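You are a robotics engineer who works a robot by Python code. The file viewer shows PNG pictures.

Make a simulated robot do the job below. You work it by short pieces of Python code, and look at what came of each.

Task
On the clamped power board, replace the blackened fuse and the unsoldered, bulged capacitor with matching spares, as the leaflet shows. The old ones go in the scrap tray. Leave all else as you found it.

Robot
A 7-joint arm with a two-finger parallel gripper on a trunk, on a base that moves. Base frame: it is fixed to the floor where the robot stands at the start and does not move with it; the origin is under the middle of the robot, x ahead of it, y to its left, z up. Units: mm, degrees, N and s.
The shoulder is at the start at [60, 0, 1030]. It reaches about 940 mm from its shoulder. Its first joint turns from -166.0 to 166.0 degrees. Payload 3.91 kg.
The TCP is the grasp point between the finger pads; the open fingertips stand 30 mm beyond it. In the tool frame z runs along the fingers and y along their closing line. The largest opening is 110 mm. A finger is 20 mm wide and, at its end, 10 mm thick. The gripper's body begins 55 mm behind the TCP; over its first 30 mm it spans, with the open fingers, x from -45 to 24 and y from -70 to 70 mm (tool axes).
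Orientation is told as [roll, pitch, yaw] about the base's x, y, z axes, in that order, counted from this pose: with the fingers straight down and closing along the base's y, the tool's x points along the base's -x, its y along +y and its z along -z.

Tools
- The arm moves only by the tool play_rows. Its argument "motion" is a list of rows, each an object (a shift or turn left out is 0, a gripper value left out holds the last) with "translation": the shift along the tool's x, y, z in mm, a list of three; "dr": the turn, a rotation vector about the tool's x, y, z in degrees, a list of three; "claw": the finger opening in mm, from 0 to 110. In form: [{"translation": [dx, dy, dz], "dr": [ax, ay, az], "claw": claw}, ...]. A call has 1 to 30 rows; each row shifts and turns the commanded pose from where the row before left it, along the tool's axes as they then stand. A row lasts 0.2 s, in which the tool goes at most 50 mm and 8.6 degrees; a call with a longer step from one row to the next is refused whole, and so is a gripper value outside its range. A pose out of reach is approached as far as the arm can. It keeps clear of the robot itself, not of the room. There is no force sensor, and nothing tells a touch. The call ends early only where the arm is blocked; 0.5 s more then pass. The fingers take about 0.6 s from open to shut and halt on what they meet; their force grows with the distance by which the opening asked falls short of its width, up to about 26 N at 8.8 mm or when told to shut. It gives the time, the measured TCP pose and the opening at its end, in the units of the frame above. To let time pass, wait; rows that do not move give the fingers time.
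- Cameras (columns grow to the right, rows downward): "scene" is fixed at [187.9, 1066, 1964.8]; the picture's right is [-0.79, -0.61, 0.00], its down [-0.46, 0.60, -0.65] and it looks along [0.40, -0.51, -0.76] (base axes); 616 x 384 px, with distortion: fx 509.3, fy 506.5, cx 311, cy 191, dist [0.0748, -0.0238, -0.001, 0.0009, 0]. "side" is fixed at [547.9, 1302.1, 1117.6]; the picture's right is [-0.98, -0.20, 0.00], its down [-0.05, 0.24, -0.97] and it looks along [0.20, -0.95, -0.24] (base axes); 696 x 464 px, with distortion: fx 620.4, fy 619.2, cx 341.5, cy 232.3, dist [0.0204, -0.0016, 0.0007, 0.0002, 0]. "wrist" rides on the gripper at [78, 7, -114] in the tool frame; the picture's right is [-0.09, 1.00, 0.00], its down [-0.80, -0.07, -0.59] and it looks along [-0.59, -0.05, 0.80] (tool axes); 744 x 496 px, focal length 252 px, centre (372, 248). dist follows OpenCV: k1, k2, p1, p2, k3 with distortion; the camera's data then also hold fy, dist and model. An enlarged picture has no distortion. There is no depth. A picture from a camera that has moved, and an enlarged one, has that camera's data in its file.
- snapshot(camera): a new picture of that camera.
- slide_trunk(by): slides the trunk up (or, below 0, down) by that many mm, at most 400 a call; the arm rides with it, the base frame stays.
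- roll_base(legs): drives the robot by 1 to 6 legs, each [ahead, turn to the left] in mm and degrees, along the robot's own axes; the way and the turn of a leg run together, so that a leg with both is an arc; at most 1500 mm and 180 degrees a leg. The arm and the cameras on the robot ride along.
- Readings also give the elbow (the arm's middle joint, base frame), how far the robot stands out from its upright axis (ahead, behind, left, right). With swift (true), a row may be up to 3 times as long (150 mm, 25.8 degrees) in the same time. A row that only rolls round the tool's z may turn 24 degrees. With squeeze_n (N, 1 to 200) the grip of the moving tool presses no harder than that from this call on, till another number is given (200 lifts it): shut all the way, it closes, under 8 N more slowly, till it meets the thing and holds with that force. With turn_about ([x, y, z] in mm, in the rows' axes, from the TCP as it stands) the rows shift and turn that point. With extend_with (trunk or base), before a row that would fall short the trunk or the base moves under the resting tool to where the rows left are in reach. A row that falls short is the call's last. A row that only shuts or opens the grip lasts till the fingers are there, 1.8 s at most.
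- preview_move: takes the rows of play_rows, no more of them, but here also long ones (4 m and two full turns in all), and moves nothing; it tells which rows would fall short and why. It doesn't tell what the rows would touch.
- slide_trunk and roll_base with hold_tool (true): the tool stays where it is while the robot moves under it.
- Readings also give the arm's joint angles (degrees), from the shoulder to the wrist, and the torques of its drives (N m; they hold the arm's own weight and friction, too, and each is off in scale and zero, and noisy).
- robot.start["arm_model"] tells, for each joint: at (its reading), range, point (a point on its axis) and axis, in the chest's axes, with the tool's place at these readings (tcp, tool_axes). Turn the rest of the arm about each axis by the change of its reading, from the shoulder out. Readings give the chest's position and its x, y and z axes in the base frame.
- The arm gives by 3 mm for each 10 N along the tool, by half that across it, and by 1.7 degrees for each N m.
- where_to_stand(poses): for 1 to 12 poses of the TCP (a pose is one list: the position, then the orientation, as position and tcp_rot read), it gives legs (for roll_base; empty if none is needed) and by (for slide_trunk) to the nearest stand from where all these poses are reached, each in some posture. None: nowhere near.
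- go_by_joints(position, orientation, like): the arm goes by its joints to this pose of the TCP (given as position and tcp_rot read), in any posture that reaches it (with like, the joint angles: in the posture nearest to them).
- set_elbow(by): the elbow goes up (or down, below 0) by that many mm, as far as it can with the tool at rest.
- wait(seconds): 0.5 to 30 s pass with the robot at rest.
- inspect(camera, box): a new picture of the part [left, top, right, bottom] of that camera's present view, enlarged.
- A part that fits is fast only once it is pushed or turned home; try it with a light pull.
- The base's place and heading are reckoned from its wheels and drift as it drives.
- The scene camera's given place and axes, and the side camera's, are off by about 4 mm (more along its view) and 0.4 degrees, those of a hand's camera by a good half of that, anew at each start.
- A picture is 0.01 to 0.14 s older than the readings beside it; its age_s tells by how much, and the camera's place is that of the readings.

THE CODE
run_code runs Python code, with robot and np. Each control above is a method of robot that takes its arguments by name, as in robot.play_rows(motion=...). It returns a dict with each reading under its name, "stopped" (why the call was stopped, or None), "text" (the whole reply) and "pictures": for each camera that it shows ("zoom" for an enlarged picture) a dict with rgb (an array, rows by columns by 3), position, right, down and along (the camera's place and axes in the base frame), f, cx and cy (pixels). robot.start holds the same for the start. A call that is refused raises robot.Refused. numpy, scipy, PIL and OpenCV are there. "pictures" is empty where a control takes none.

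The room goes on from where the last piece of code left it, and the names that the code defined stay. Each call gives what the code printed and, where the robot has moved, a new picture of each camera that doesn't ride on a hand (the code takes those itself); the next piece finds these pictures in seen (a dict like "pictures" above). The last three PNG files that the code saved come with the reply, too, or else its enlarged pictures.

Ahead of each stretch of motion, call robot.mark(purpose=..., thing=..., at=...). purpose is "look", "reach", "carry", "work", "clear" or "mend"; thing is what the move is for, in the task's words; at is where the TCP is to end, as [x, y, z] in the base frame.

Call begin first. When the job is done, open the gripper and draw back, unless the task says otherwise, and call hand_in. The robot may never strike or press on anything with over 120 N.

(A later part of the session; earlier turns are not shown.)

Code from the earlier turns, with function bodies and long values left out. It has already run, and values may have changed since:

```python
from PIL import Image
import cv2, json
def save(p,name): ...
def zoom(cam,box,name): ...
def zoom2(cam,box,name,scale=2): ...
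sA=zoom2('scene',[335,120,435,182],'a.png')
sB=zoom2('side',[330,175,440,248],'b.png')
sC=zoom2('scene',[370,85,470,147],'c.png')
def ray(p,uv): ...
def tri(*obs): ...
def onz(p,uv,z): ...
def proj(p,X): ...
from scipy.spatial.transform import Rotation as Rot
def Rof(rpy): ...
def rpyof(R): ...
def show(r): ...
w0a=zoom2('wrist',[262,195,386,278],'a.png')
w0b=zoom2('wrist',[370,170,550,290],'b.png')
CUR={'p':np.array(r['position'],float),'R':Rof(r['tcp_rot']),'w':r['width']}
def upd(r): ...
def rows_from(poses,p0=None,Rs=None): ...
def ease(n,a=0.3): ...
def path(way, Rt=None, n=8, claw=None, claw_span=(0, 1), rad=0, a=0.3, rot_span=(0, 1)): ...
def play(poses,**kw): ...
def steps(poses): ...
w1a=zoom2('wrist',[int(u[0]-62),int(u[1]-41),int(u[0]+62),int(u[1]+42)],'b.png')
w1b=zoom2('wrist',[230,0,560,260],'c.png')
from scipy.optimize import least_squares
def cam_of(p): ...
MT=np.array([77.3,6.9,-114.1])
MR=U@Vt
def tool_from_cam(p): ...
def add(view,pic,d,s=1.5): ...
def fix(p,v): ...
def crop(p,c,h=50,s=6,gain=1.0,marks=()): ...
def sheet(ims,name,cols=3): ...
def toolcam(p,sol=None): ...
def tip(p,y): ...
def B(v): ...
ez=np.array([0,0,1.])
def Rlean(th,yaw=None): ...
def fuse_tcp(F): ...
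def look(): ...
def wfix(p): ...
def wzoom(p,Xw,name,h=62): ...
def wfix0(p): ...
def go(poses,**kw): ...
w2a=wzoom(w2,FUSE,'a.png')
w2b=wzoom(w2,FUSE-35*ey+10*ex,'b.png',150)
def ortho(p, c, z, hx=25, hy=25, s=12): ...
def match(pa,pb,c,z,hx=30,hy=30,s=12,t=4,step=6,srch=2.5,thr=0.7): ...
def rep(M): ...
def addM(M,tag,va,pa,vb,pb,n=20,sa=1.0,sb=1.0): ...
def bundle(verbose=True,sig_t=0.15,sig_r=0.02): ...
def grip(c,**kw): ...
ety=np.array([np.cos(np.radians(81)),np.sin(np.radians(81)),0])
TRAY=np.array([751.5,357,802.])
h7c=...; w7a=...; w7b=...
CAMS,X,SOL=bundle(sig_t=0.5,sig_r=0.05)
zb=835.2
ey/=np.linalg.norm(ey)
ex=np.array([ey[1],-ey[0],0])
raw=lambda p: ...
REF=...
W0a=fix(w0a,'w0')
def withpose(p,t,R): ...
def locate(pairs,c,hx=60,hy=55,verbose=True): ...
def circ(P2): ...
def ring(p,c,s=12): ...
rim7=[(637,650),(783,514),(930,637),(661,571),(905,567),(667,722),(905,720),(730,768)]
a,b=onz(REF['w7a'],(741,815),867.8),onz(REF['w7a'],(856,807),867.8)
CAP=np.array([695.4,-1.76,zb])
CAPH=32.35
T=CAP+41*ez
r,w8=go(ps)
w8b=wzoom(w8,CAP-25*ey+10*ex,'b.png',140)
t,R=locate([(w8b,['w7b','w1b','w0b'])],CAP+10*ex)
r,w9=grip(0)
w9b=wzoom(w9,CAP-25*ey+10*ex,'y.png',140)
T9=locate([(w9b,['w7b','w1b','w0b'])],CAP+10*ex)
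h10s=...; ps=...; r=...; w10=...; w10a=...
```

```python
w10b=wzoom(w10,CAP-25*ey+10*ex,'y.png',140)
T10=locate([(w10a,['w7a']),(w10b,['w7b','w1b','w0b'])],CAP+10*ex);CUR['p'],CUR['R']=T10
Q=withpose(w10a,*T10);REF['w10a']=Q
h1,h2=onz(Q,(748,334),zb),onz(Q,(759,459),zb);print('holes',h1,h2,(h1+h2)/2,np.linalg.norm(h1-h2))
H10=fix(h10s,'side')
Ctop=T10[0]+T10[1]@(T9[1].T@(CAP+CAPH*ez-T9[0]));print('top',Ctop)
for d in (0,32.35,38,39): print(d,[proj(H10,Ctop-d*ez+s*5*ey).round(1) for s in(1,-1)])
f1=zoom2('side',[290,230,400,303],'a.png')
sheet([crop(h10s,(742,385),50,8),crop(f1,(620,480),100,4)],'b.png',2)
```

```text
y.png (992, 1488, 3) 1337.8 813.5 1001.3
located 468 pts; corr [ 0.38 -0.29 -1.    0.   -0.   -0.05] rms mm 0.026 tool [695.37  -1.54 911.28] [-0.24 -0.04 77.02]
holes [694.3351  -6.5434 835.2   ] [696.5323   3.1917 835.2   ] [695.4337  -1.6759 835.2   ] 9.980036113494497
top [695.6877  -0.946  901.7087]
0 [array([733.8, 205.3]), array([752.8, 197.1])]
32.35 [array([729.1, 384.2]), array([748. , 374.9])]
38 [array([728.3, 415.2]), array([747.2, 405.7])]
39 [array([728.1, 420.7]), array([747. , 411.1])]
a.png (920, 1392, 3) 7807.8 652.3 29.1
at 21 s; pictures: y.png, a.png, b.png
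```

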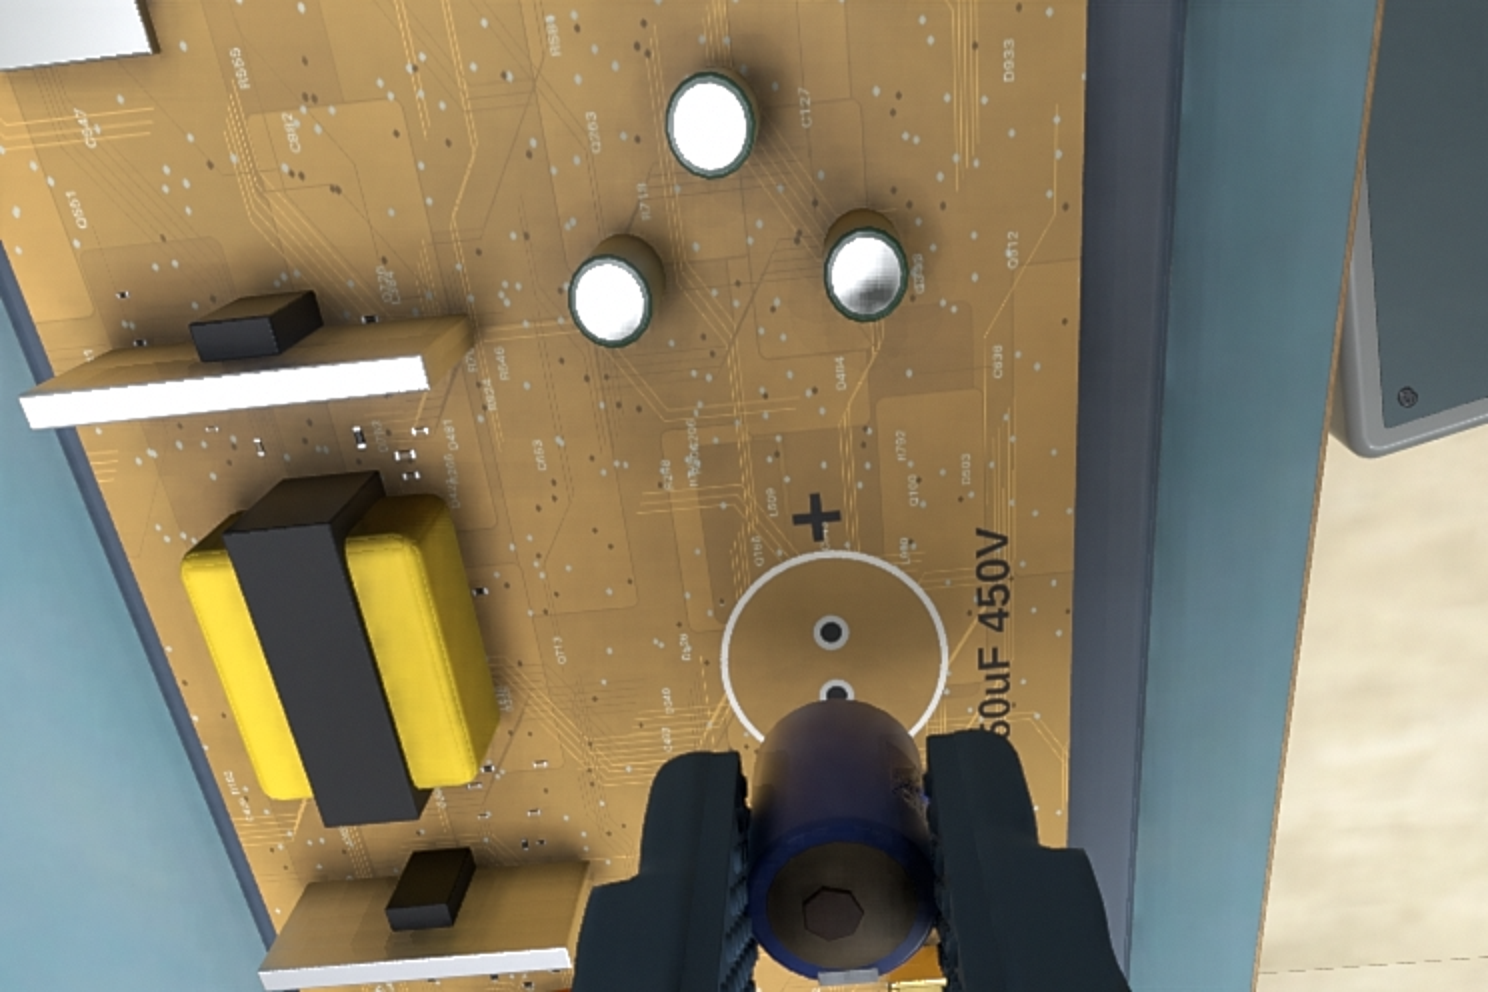

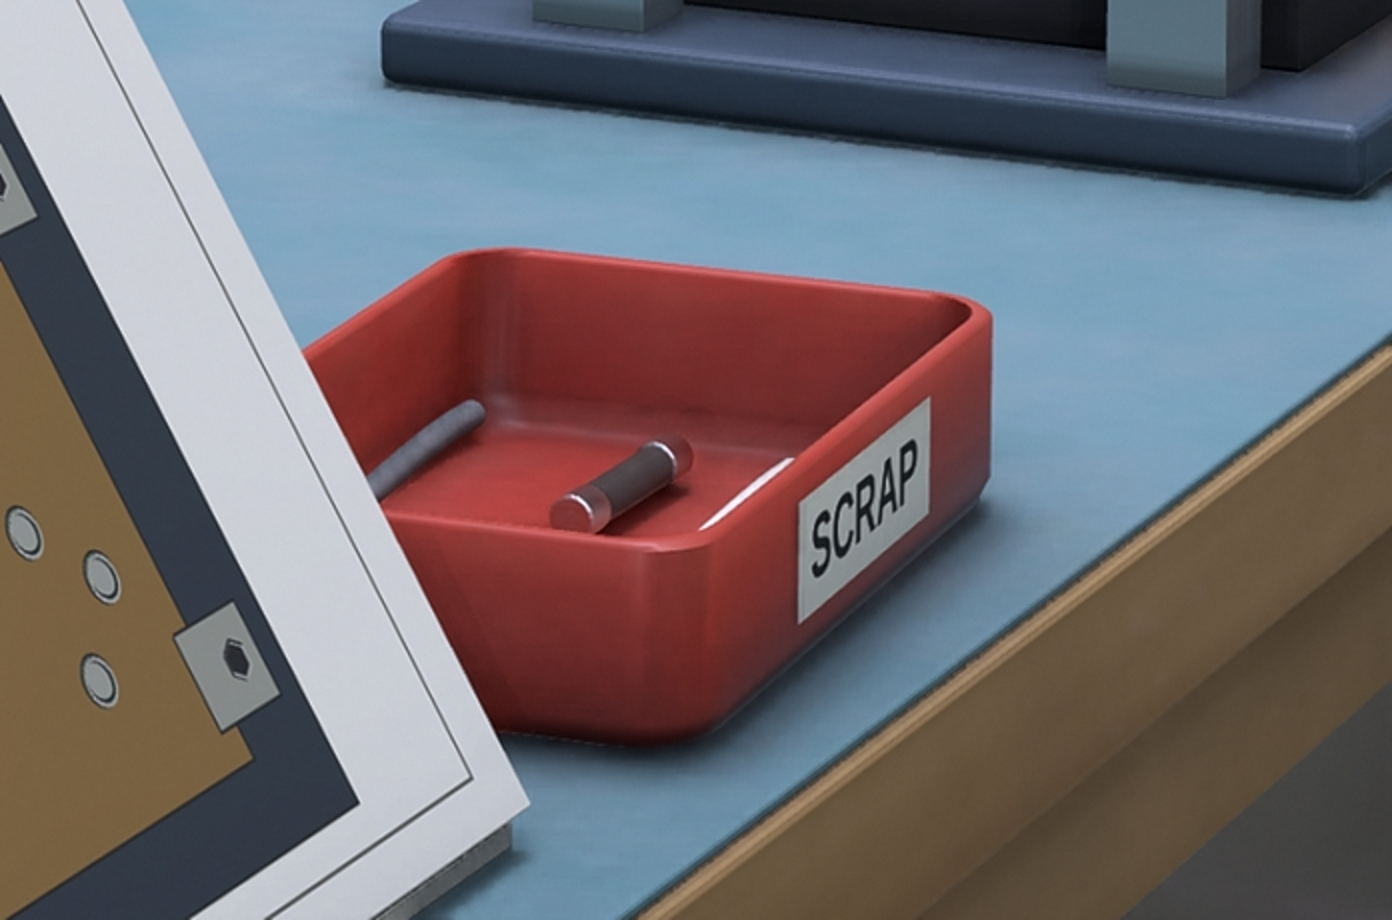

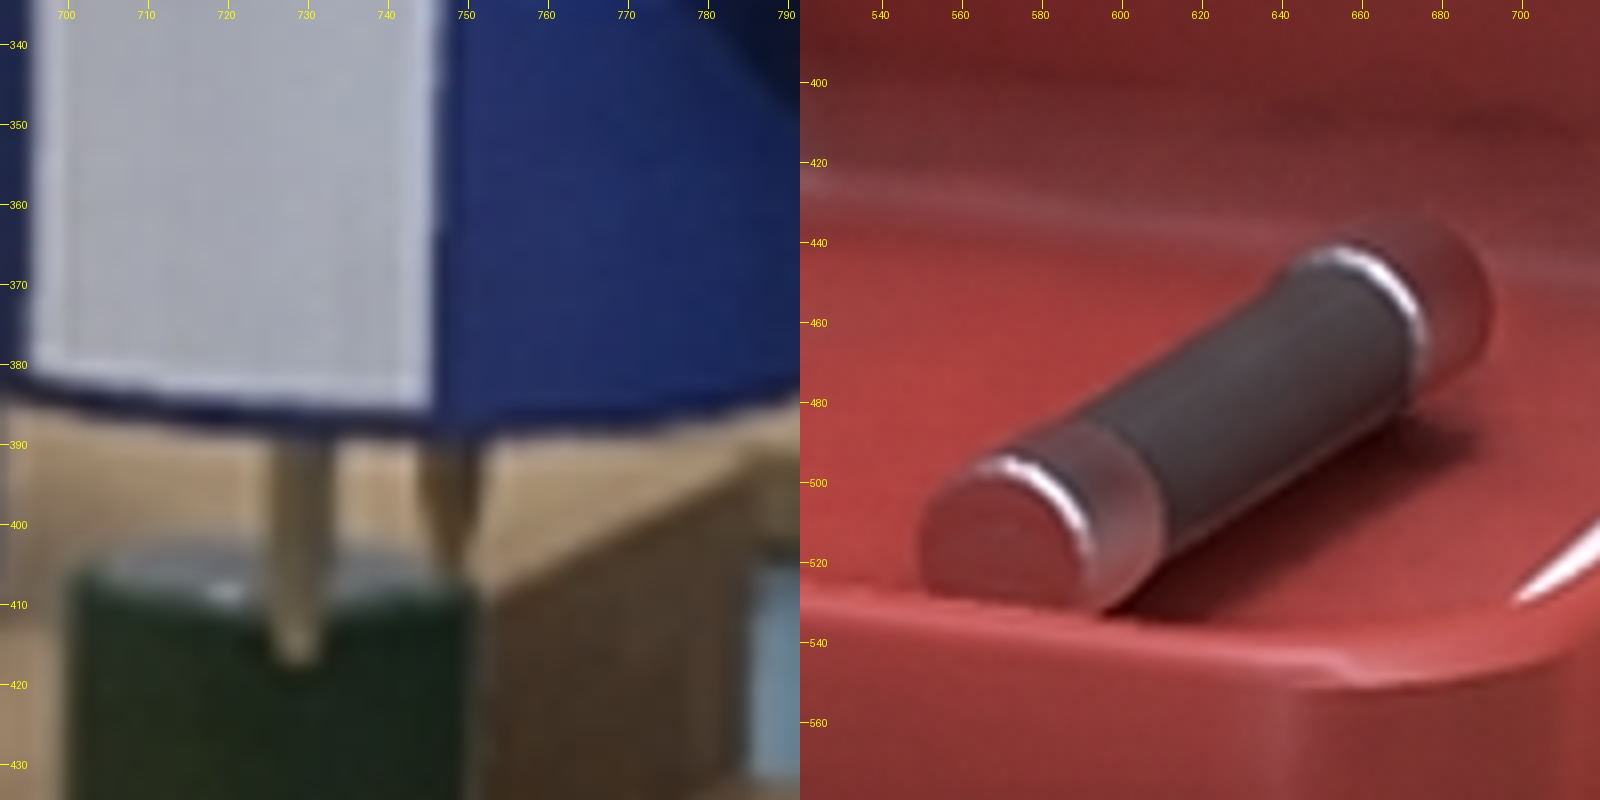

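```python
fe,e_=tri((fix(h7c,'scene'),(638,417)),(fix(f1,'side'),(571,517)));print(fe,e_)
zf=fe[2]-3.15;print('floor',zf)
T=TRAY+17*ety;T[2]=zf+48+1.0
robot.mark(purpose='carry',thing='bulged capacitor',at=list(map(float,T)))
ps=path([[T[0],T[1],912],T],Rlean(0),n=14,rad=36,a=0.35)
pv=robot.preview_move(motion=steps(ps))['text'];print(pv,T)
if 'every row is in reach' in pv and 799<zf<805:
    r,w11=go(ps)
    w11a=wzoom(w11,T-40*ez,'a.png',120)
    h11s=zoom2('side',[280,200,420,293],'b.png')
```

```text
[753.1325 348.3242 806.3469] [0.31, 0.31]
floor 803.1968991183377
steps [4.8, 14.3, 23.9, 33.4, 43.0, 46.8, 46.8, 46.8, 46.8, 43.0, 31.7, 23.7, 14.3, 4.8] [0.0, 0.0, 0.0, 0.0, 0.0, 0.0, 0.0, 0.0, 0.0, 0.0, 0.0, 0.0, 0.0, 0.0] [None, None, None, None, None, None, None, None, None, None, None, None, None, None]
every row is in reach [754.1594 373.7907 852.1969]
{'time': 24.1, 'position': [752.4, 372.4, 855.7], 'tcp_rot': [-0.2, -0.2, 76.9], 'width': 20.6, 'stopped': None, 'joint angles': [-27.4, 51.1, 16.8, 78.0, -16.5, 53.0, -28.8], 'joint torques': [0.01, -24.98, 1.61, -6.75, -0.11, -0.06, 0.06], 'chest position': [206.0, -1.9, 1029.2], 'robot x, y, heading': [201.8, -3.0, 0.1]}
tool by camera [753.59 372.52 854.19] [-0.27 -0.04 76.97]
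error to aim [-0.57 -1.28  1.99] [-0.02 -0.27 -0.17]
a.png (992, 1488, 3) 1560.8 719.7 763.1
b.png (920, 1392, 3) 6120.6 612.7 319.7
at 24 s; pictures: scene, side, a.png, b.png
```

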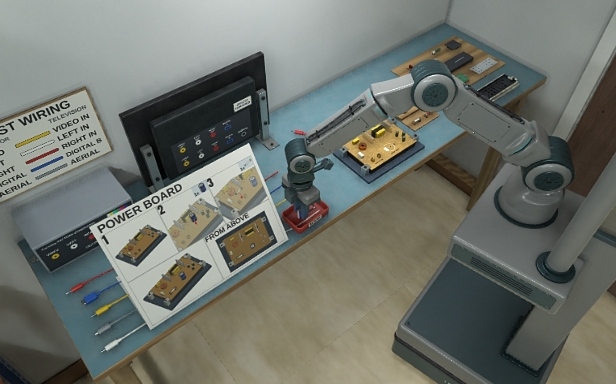

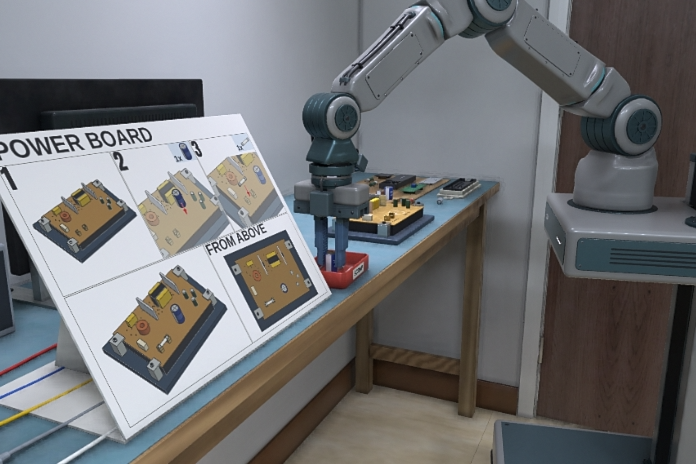

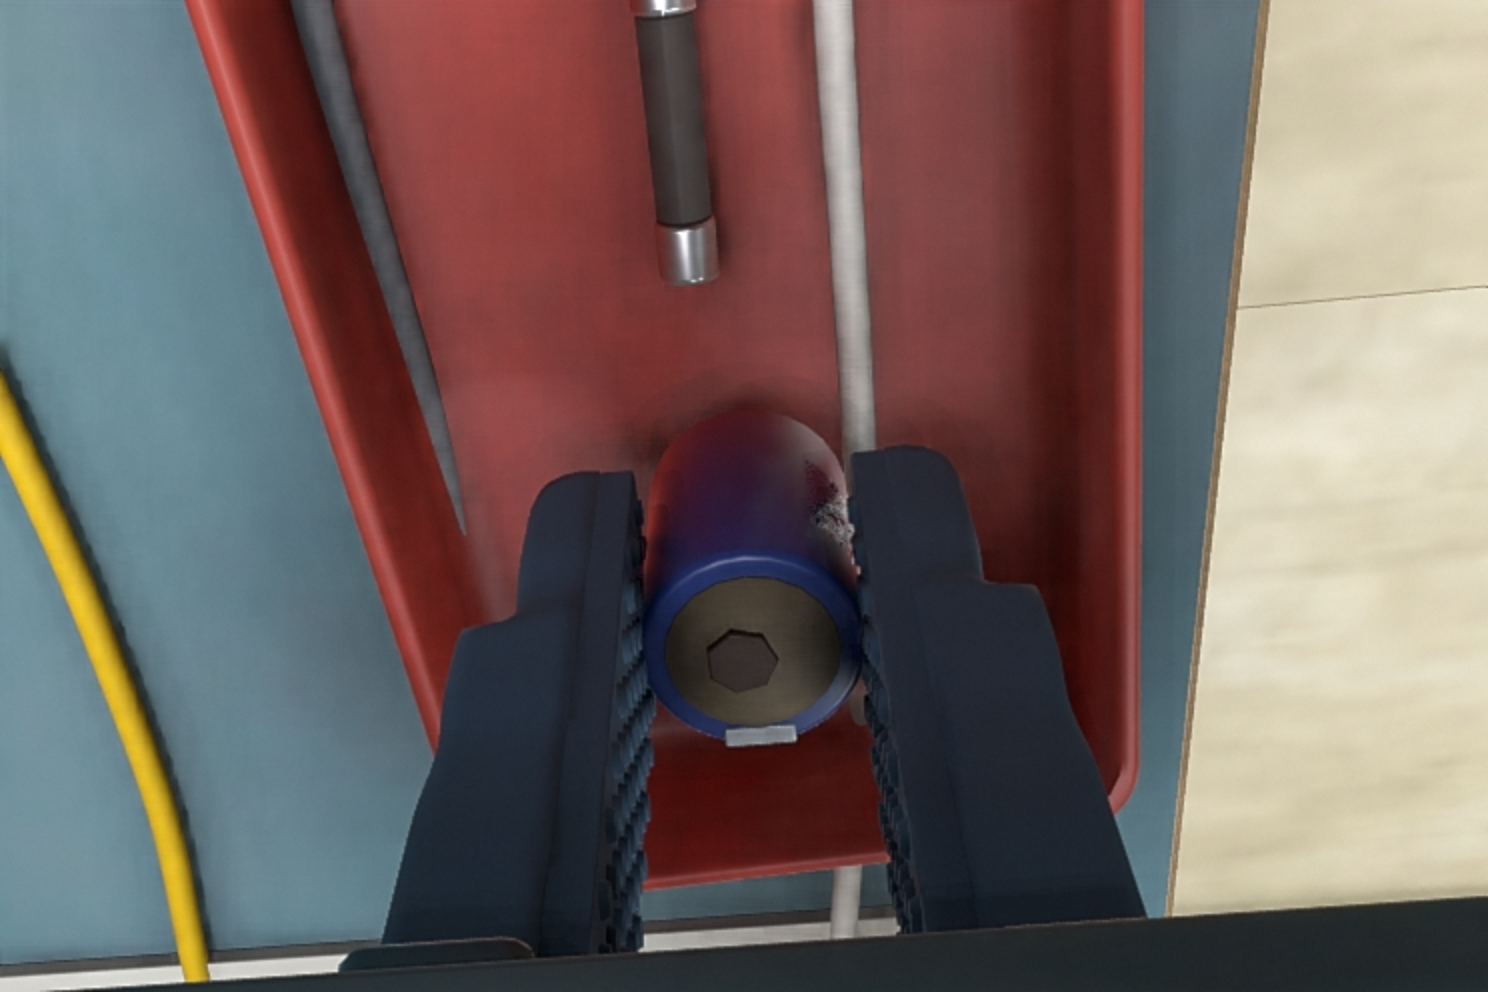

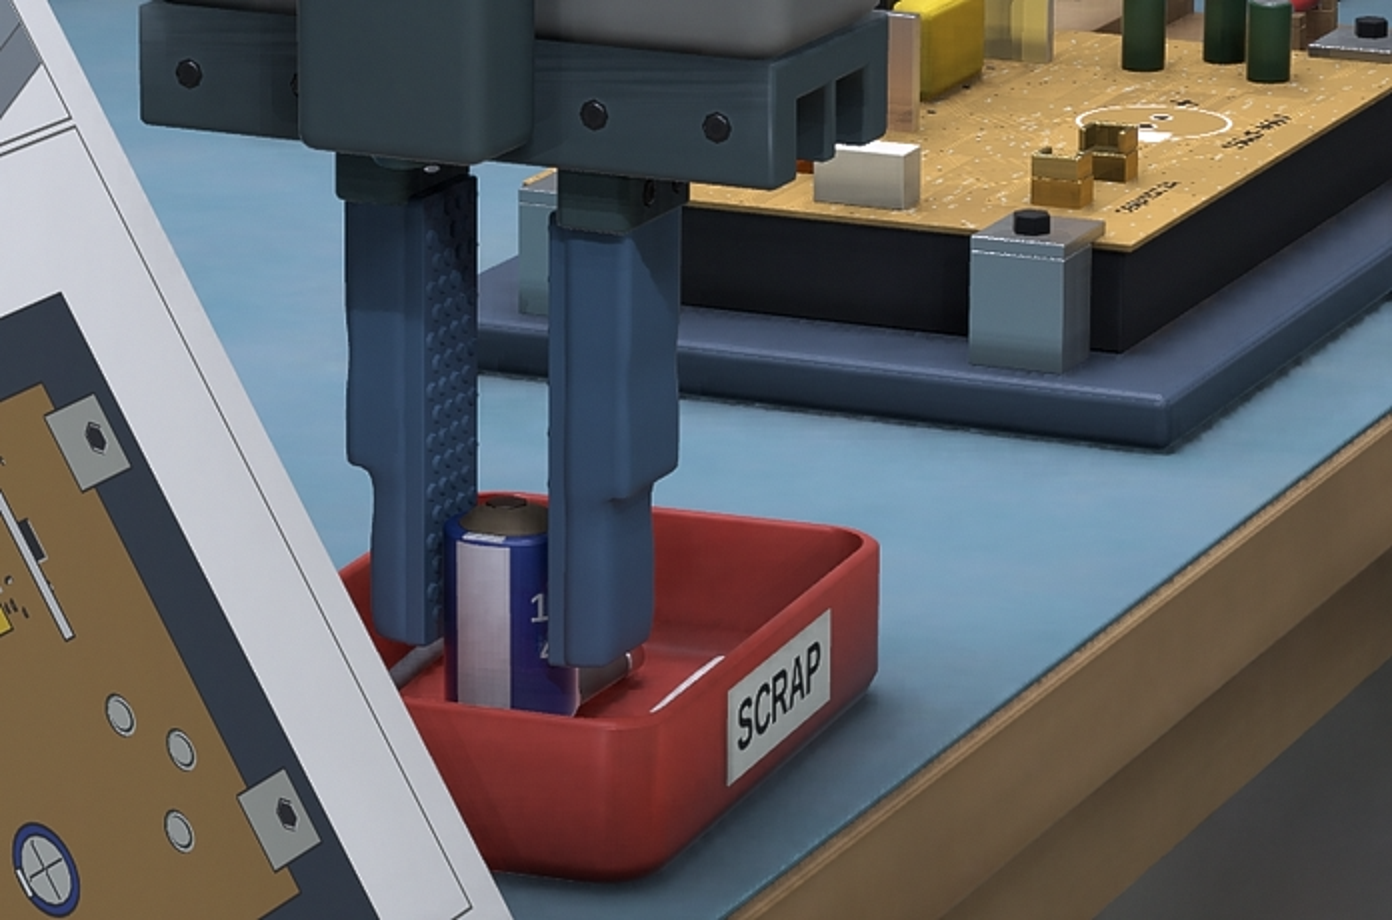

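```python
p0=CUR['p'].copy()
robot.mark(purpose='carry',thing='bulged capacitor',at=list(map(float,p0-2.5*ez)))
r=robot.play_rows(motion=rows_from([(p0-2.5*ez,CUR['R'],None)])+[{'claw':36}]);show(r);CUR['w']=r['width'];w12=look()
w12a=wzoom(w12,CUR['p']-40*ez,'a.png',120)
h12s=zoom2('side',[280,200,420,293],'b.png')
```

```text
{'time': 24.8, 'position': [753.2, 372.6, 850.7], 'tcp_rot': [-0.2, -0.2, 76.9], 'width': 35.3, 'stopped': None, 'joint angles': [-27.5, 51.4, 16.8, 78.0, -16.5, 52.7, -28.7], 'joint torques': [0.32, -24.88, 1.76, -6.73, -0.05, 0.01, 0.04], 'chest position': [206.0, -1.9, 1029.2], 'robot x, y, heading': [201.8, -3.0, 0.1]}
tool by camera [753.83 372.36 850.78] [-0.13  0.03 77.03]
a.png (992, 1488, 3) 1560.8 719.7 763.1
b.png (920, 1392, 3) 6120.6 612.7 319.7
at 25 s; pictures: scene, side, a.png, b.png
```

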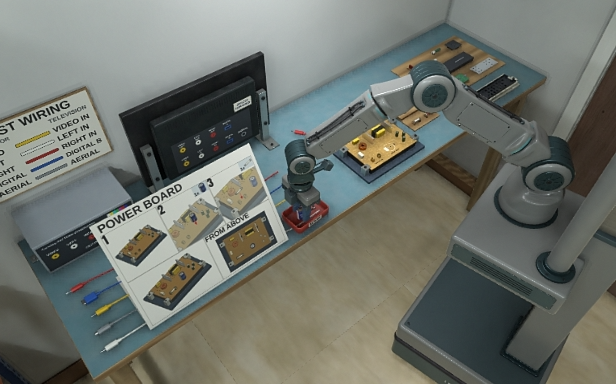

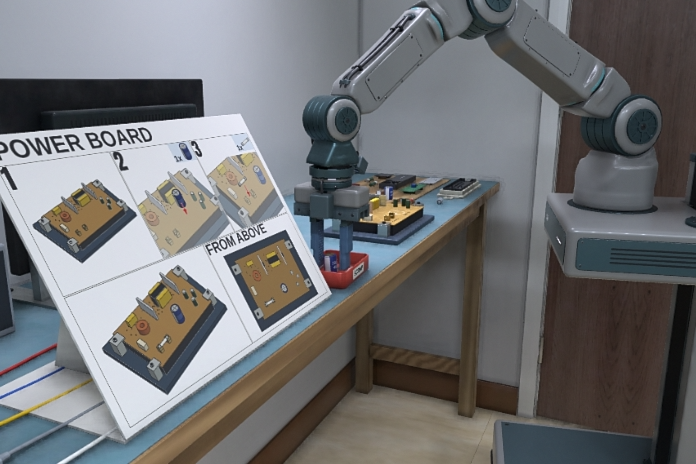

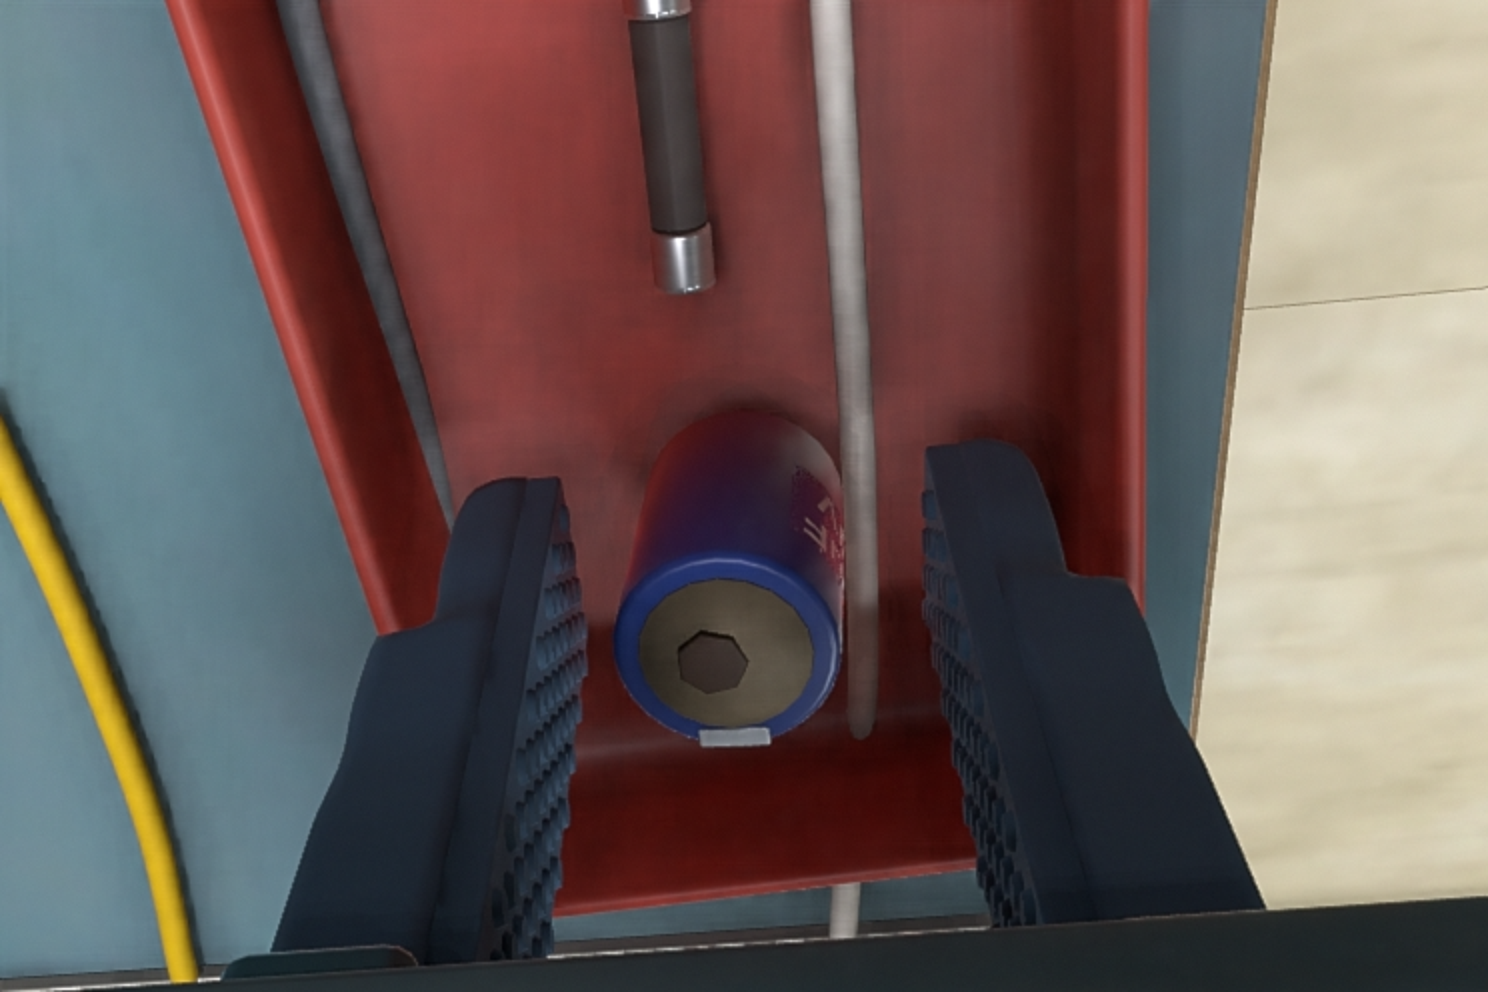

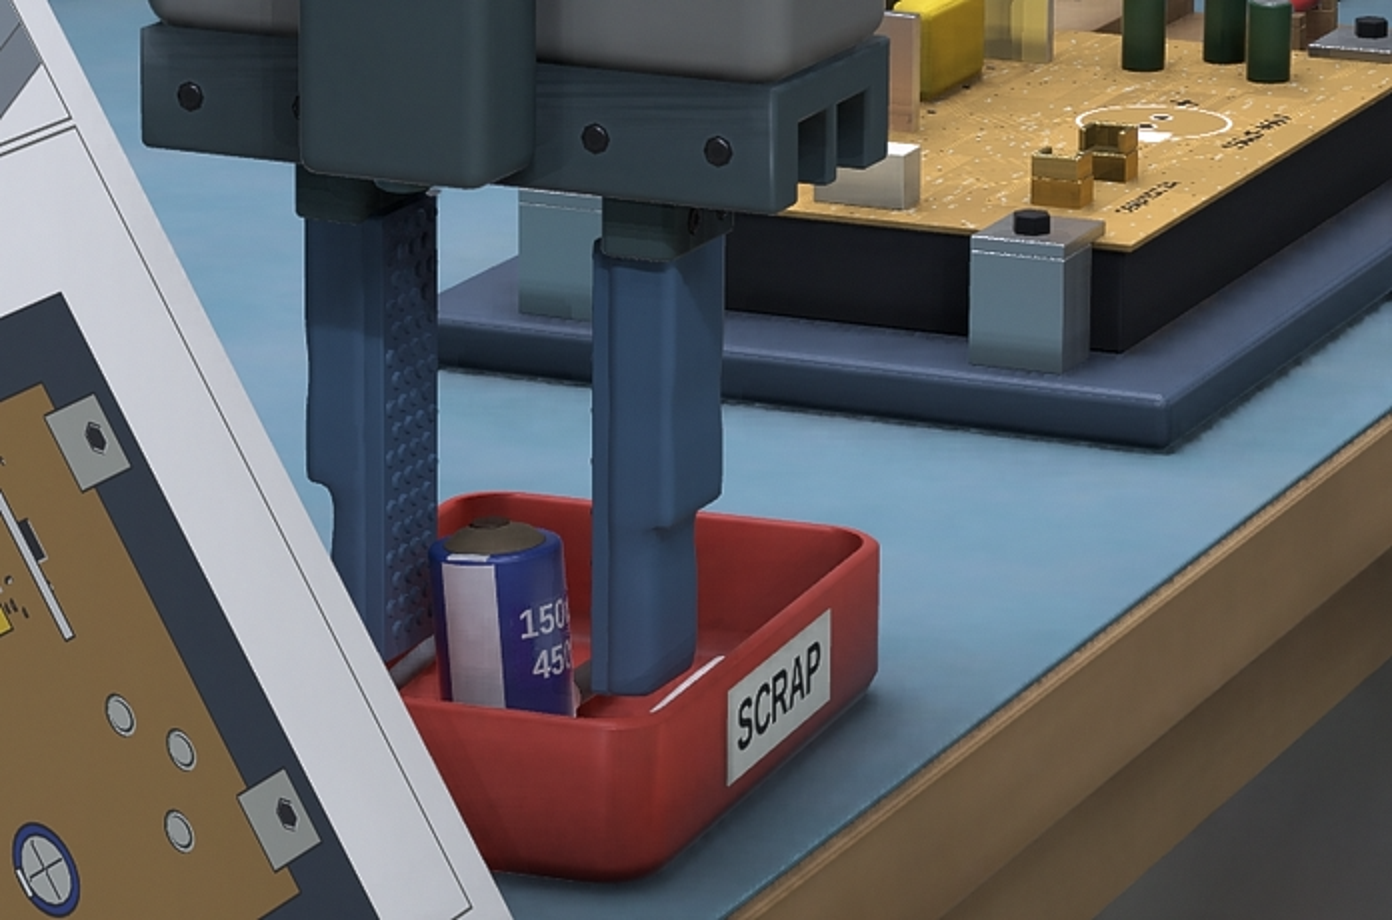

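```python
NC=X['newcap'].copy()
T=NC+45*ez
robot.mark(purpose='reach',thing='spare capacitor',at=list(map(float,T)))
p0=CUR['p'].copy()
ps=path([[p0[0],p0[1],928],[T[0],T[1],928],T],Rlean(0),n=22,rad=[45,36],a=0.3)
pv=robot.preview_move(motion=steps(ps))['text'];print(pv,T)
if 'every row is in reach' in pv:
    r,w13=go(ps)
    w13a=wzoom(w13,NC-12*ez,'a.png',62)
    w13b=wzoom(w13,NC-30*ez+20*ey-25*ex,'b.png',140)
    h13c=zoom2('scene',[260,180,350,240],'c.png')
```

```text
steps [3.5, 10.5, 17.5, 24.3, 30.4, 38.4, 45.6, 46.3, 46.3, 46.3, 46.3, 46.3, 46.3, 46.3, 46.3, 45.6, 38.6, 31.5, 24.0, 17.2, 10.5, 3.5] [0.0, 0.0, 0.0, 0.0, 0.0, 0.0, 0.0, 0.0, 0.0, 0.0, 0.0, 0.0, 0.0, 0.0, 0.0, 0.0, 0.0, 0.0, 0.0, 0.0, 0.0, 0.0] [None, None, None, None, None, None, None, None, None, None, None, None, None, None, None, None, None, None, None, None, None, None]
every row is in reach [ 746.7611 -257.2544  890.6958]
{'time': 29.7, 'position': [747.6, -255.5, 889.5], 'tcp_rot': [0.2, 0.0, 77.1], 'width': 35.3, 'stopped': None, 'joint angles': [37.6, 38.7, 13.8, 95.0, -11.6, 47.9, -96.0], 'joint torques': [0.83, -20.63, 0.69, -6.29, -0.16, -0.05, -0.02], 'chest position': [206.1, -2.1, 1029.2], 'robot x, y, heading': [201.8, -3.0, 0.1]}
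tool by camera [ 748.56 -255.89  889.69] [ 0.18  0.06 77.21]
error to aim [ 1.8   1.37 -1.  ] [-0.02  0.19  0.07]
a.png (992, 1488, 3) 3021.0 684.5 1156.5
b.png (992, 1488, 3) 1337.8 553.1 730.3
c.png (770, 1232, 3) 6500.8 693.1 141.7
at 30 s; pictures: scene, side, a.png, b.png, c.png
```

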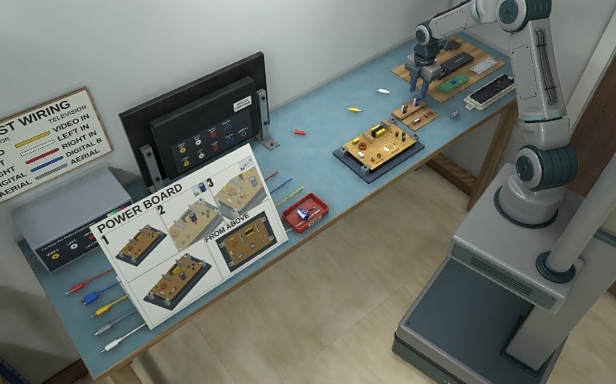

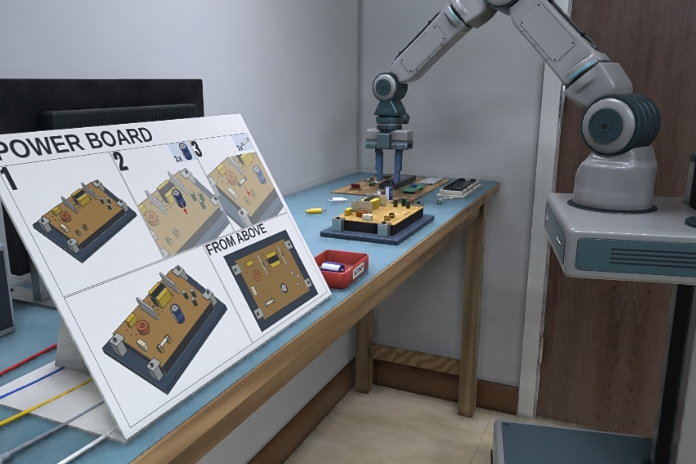

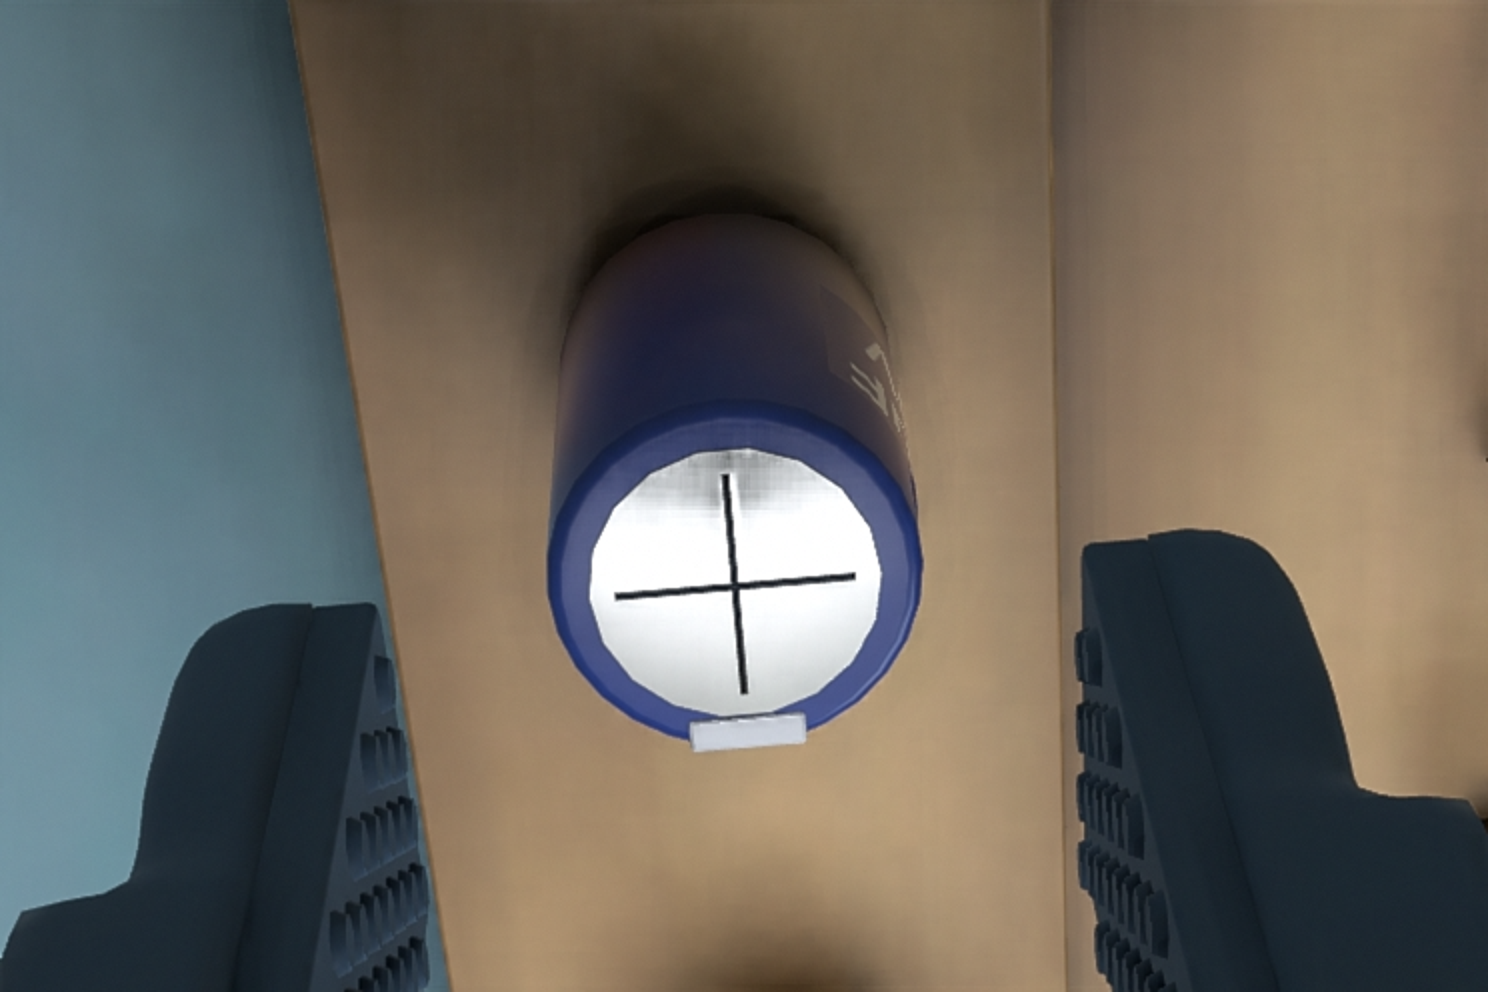

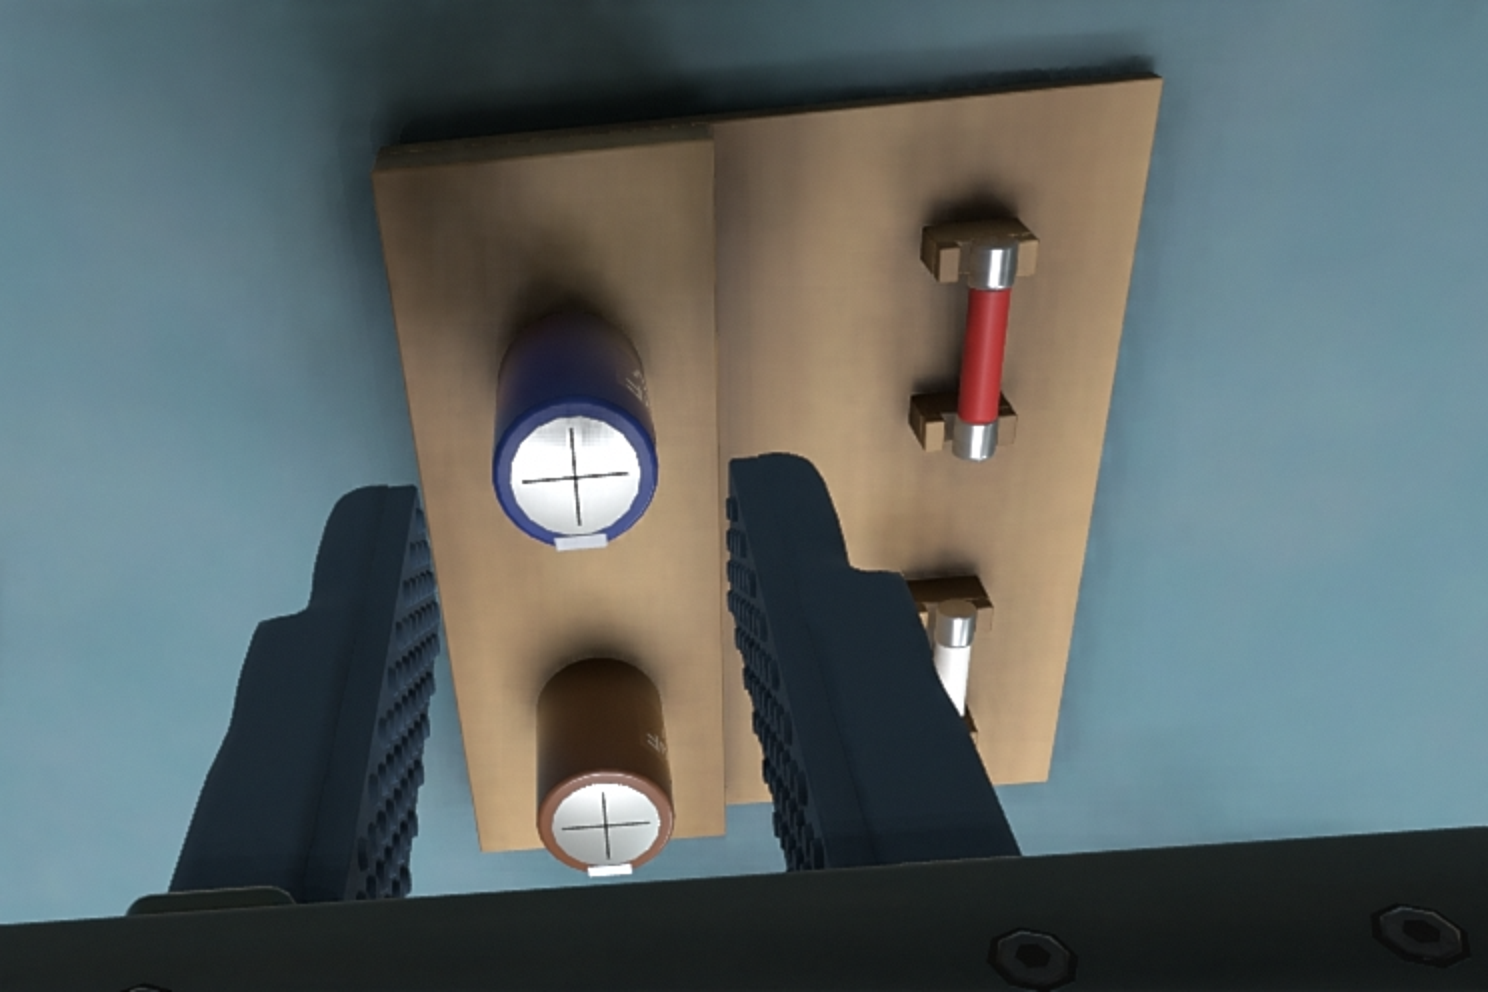

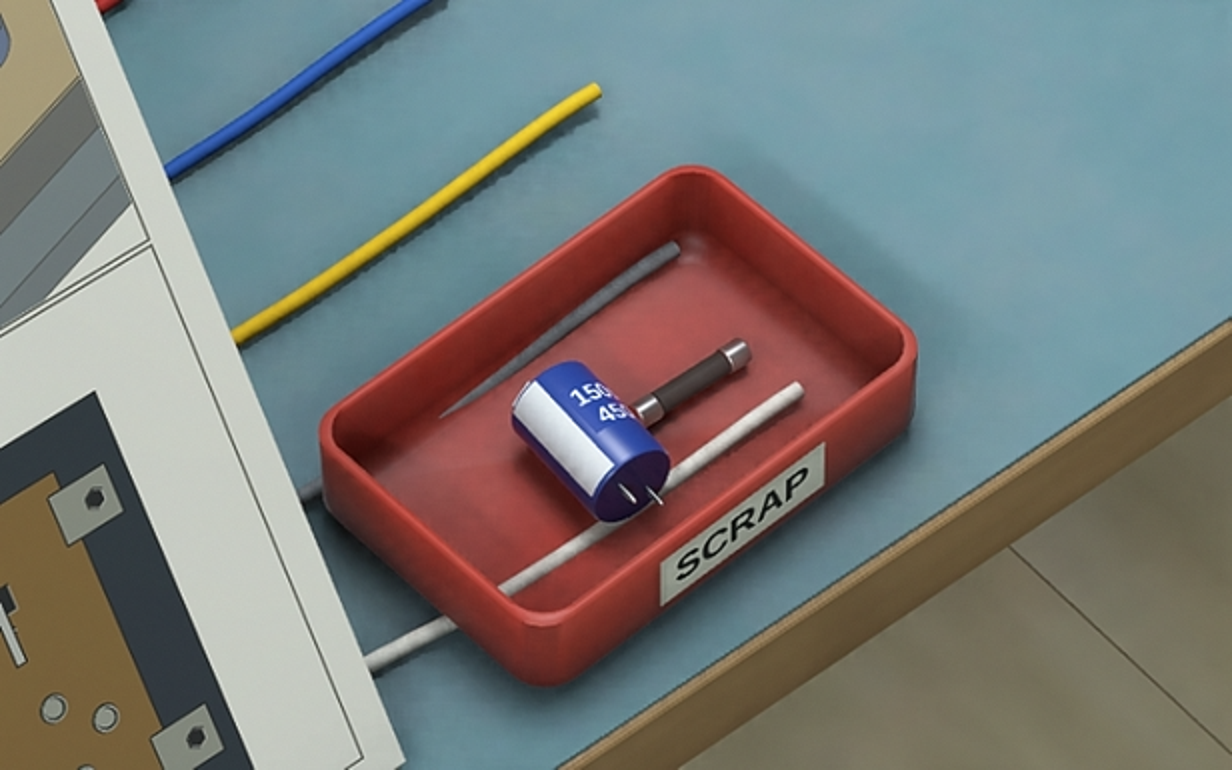

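```python
c=onz(w13a,(735,586),NC[2]);print('cross',c,'fit',NC)
a,b=onz(w13a,(615,597),NC[2]),onz(w13a,(855,576),NC[2]);print('cross yaw',np.degrees(np.arctan2(*(a-b)[1::-1]))+90,np.linalg.norm(a-b))
print('brown',onz(w13b,(607,825),NC[2]),X['brown'],'cardR',onz(w13b,(1162,79),803.5),X['cardR'],'cardF',onz(w13b,(1047,781),803.5),X['cardF'])
T=c+9.6*ez
robot.mark(purpose='reach',thing='spare capacitor',at=list(map(float,T)))
ps=path([T+20*ez,T],Rlean(0),n=5,claw=30,rad=8,a=0.3);steps(ps)
r,w14=go(ps)
w14a=wzoom(w14,NC-12*ez,'a.png',62)
h14s=zoom2('side',[335,155,451,232],'b.png')
```

```text
cross [ 747.9435 -257.7156  845.6958] fit [ 746.7611 -257.2544  845.6958]
cross yaw 77.39498150972757 13.918690049670596
brown [ 760.8988 -199.413   845.6958] [ 759.9484 -198.7761  845.6636] cardR [ 657.8839 -270.3822  803.5   ] [ 657.2831 -270.0497  803.5124] cardF [ 685.2276 -148.3793  803.5   ] [ 684.7391 -148.3174  803.5724]
steps [3.1, 9.4, 9.4, 9.4, 3.1] [0.0, 0.1, 0.1, 0.1, 0.0] [34.82, 33.37, 31.93, 30.48, 30.0]
{'time': 31.3, 'position': [747.2, -258.1, 855.6], 'tcp_rot': [0.1, -0.2, 77.1], 'width': 30.8, 'stopped': None, 'joint angles': [37.5, 42.1, 13.2, 95.5, -12.4, 44.0, -95.7], 'joint torques': [0.08, -21.85, 0.94, -6.16, -0.08, 0.01, 0.06], 'chest position': [206.1, -2.1, 1029.2], 'robot x, y, heading': [201.8, -3.0, 0.1]}
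tool by camera [ 746.79 -259.    855.29] [ 0.12 -0.15 77.2 ]
error to aim [-1.15 -1.29 -0.  ] [0.18 0.08 0.06]
a.png (992, 1488, 3) 3021.0 684.5 820.5
b.png (920, 1392, 3) 7395.2 82.9 923.7
at 31 s; pictures: scene, side, a.png, b.png
```

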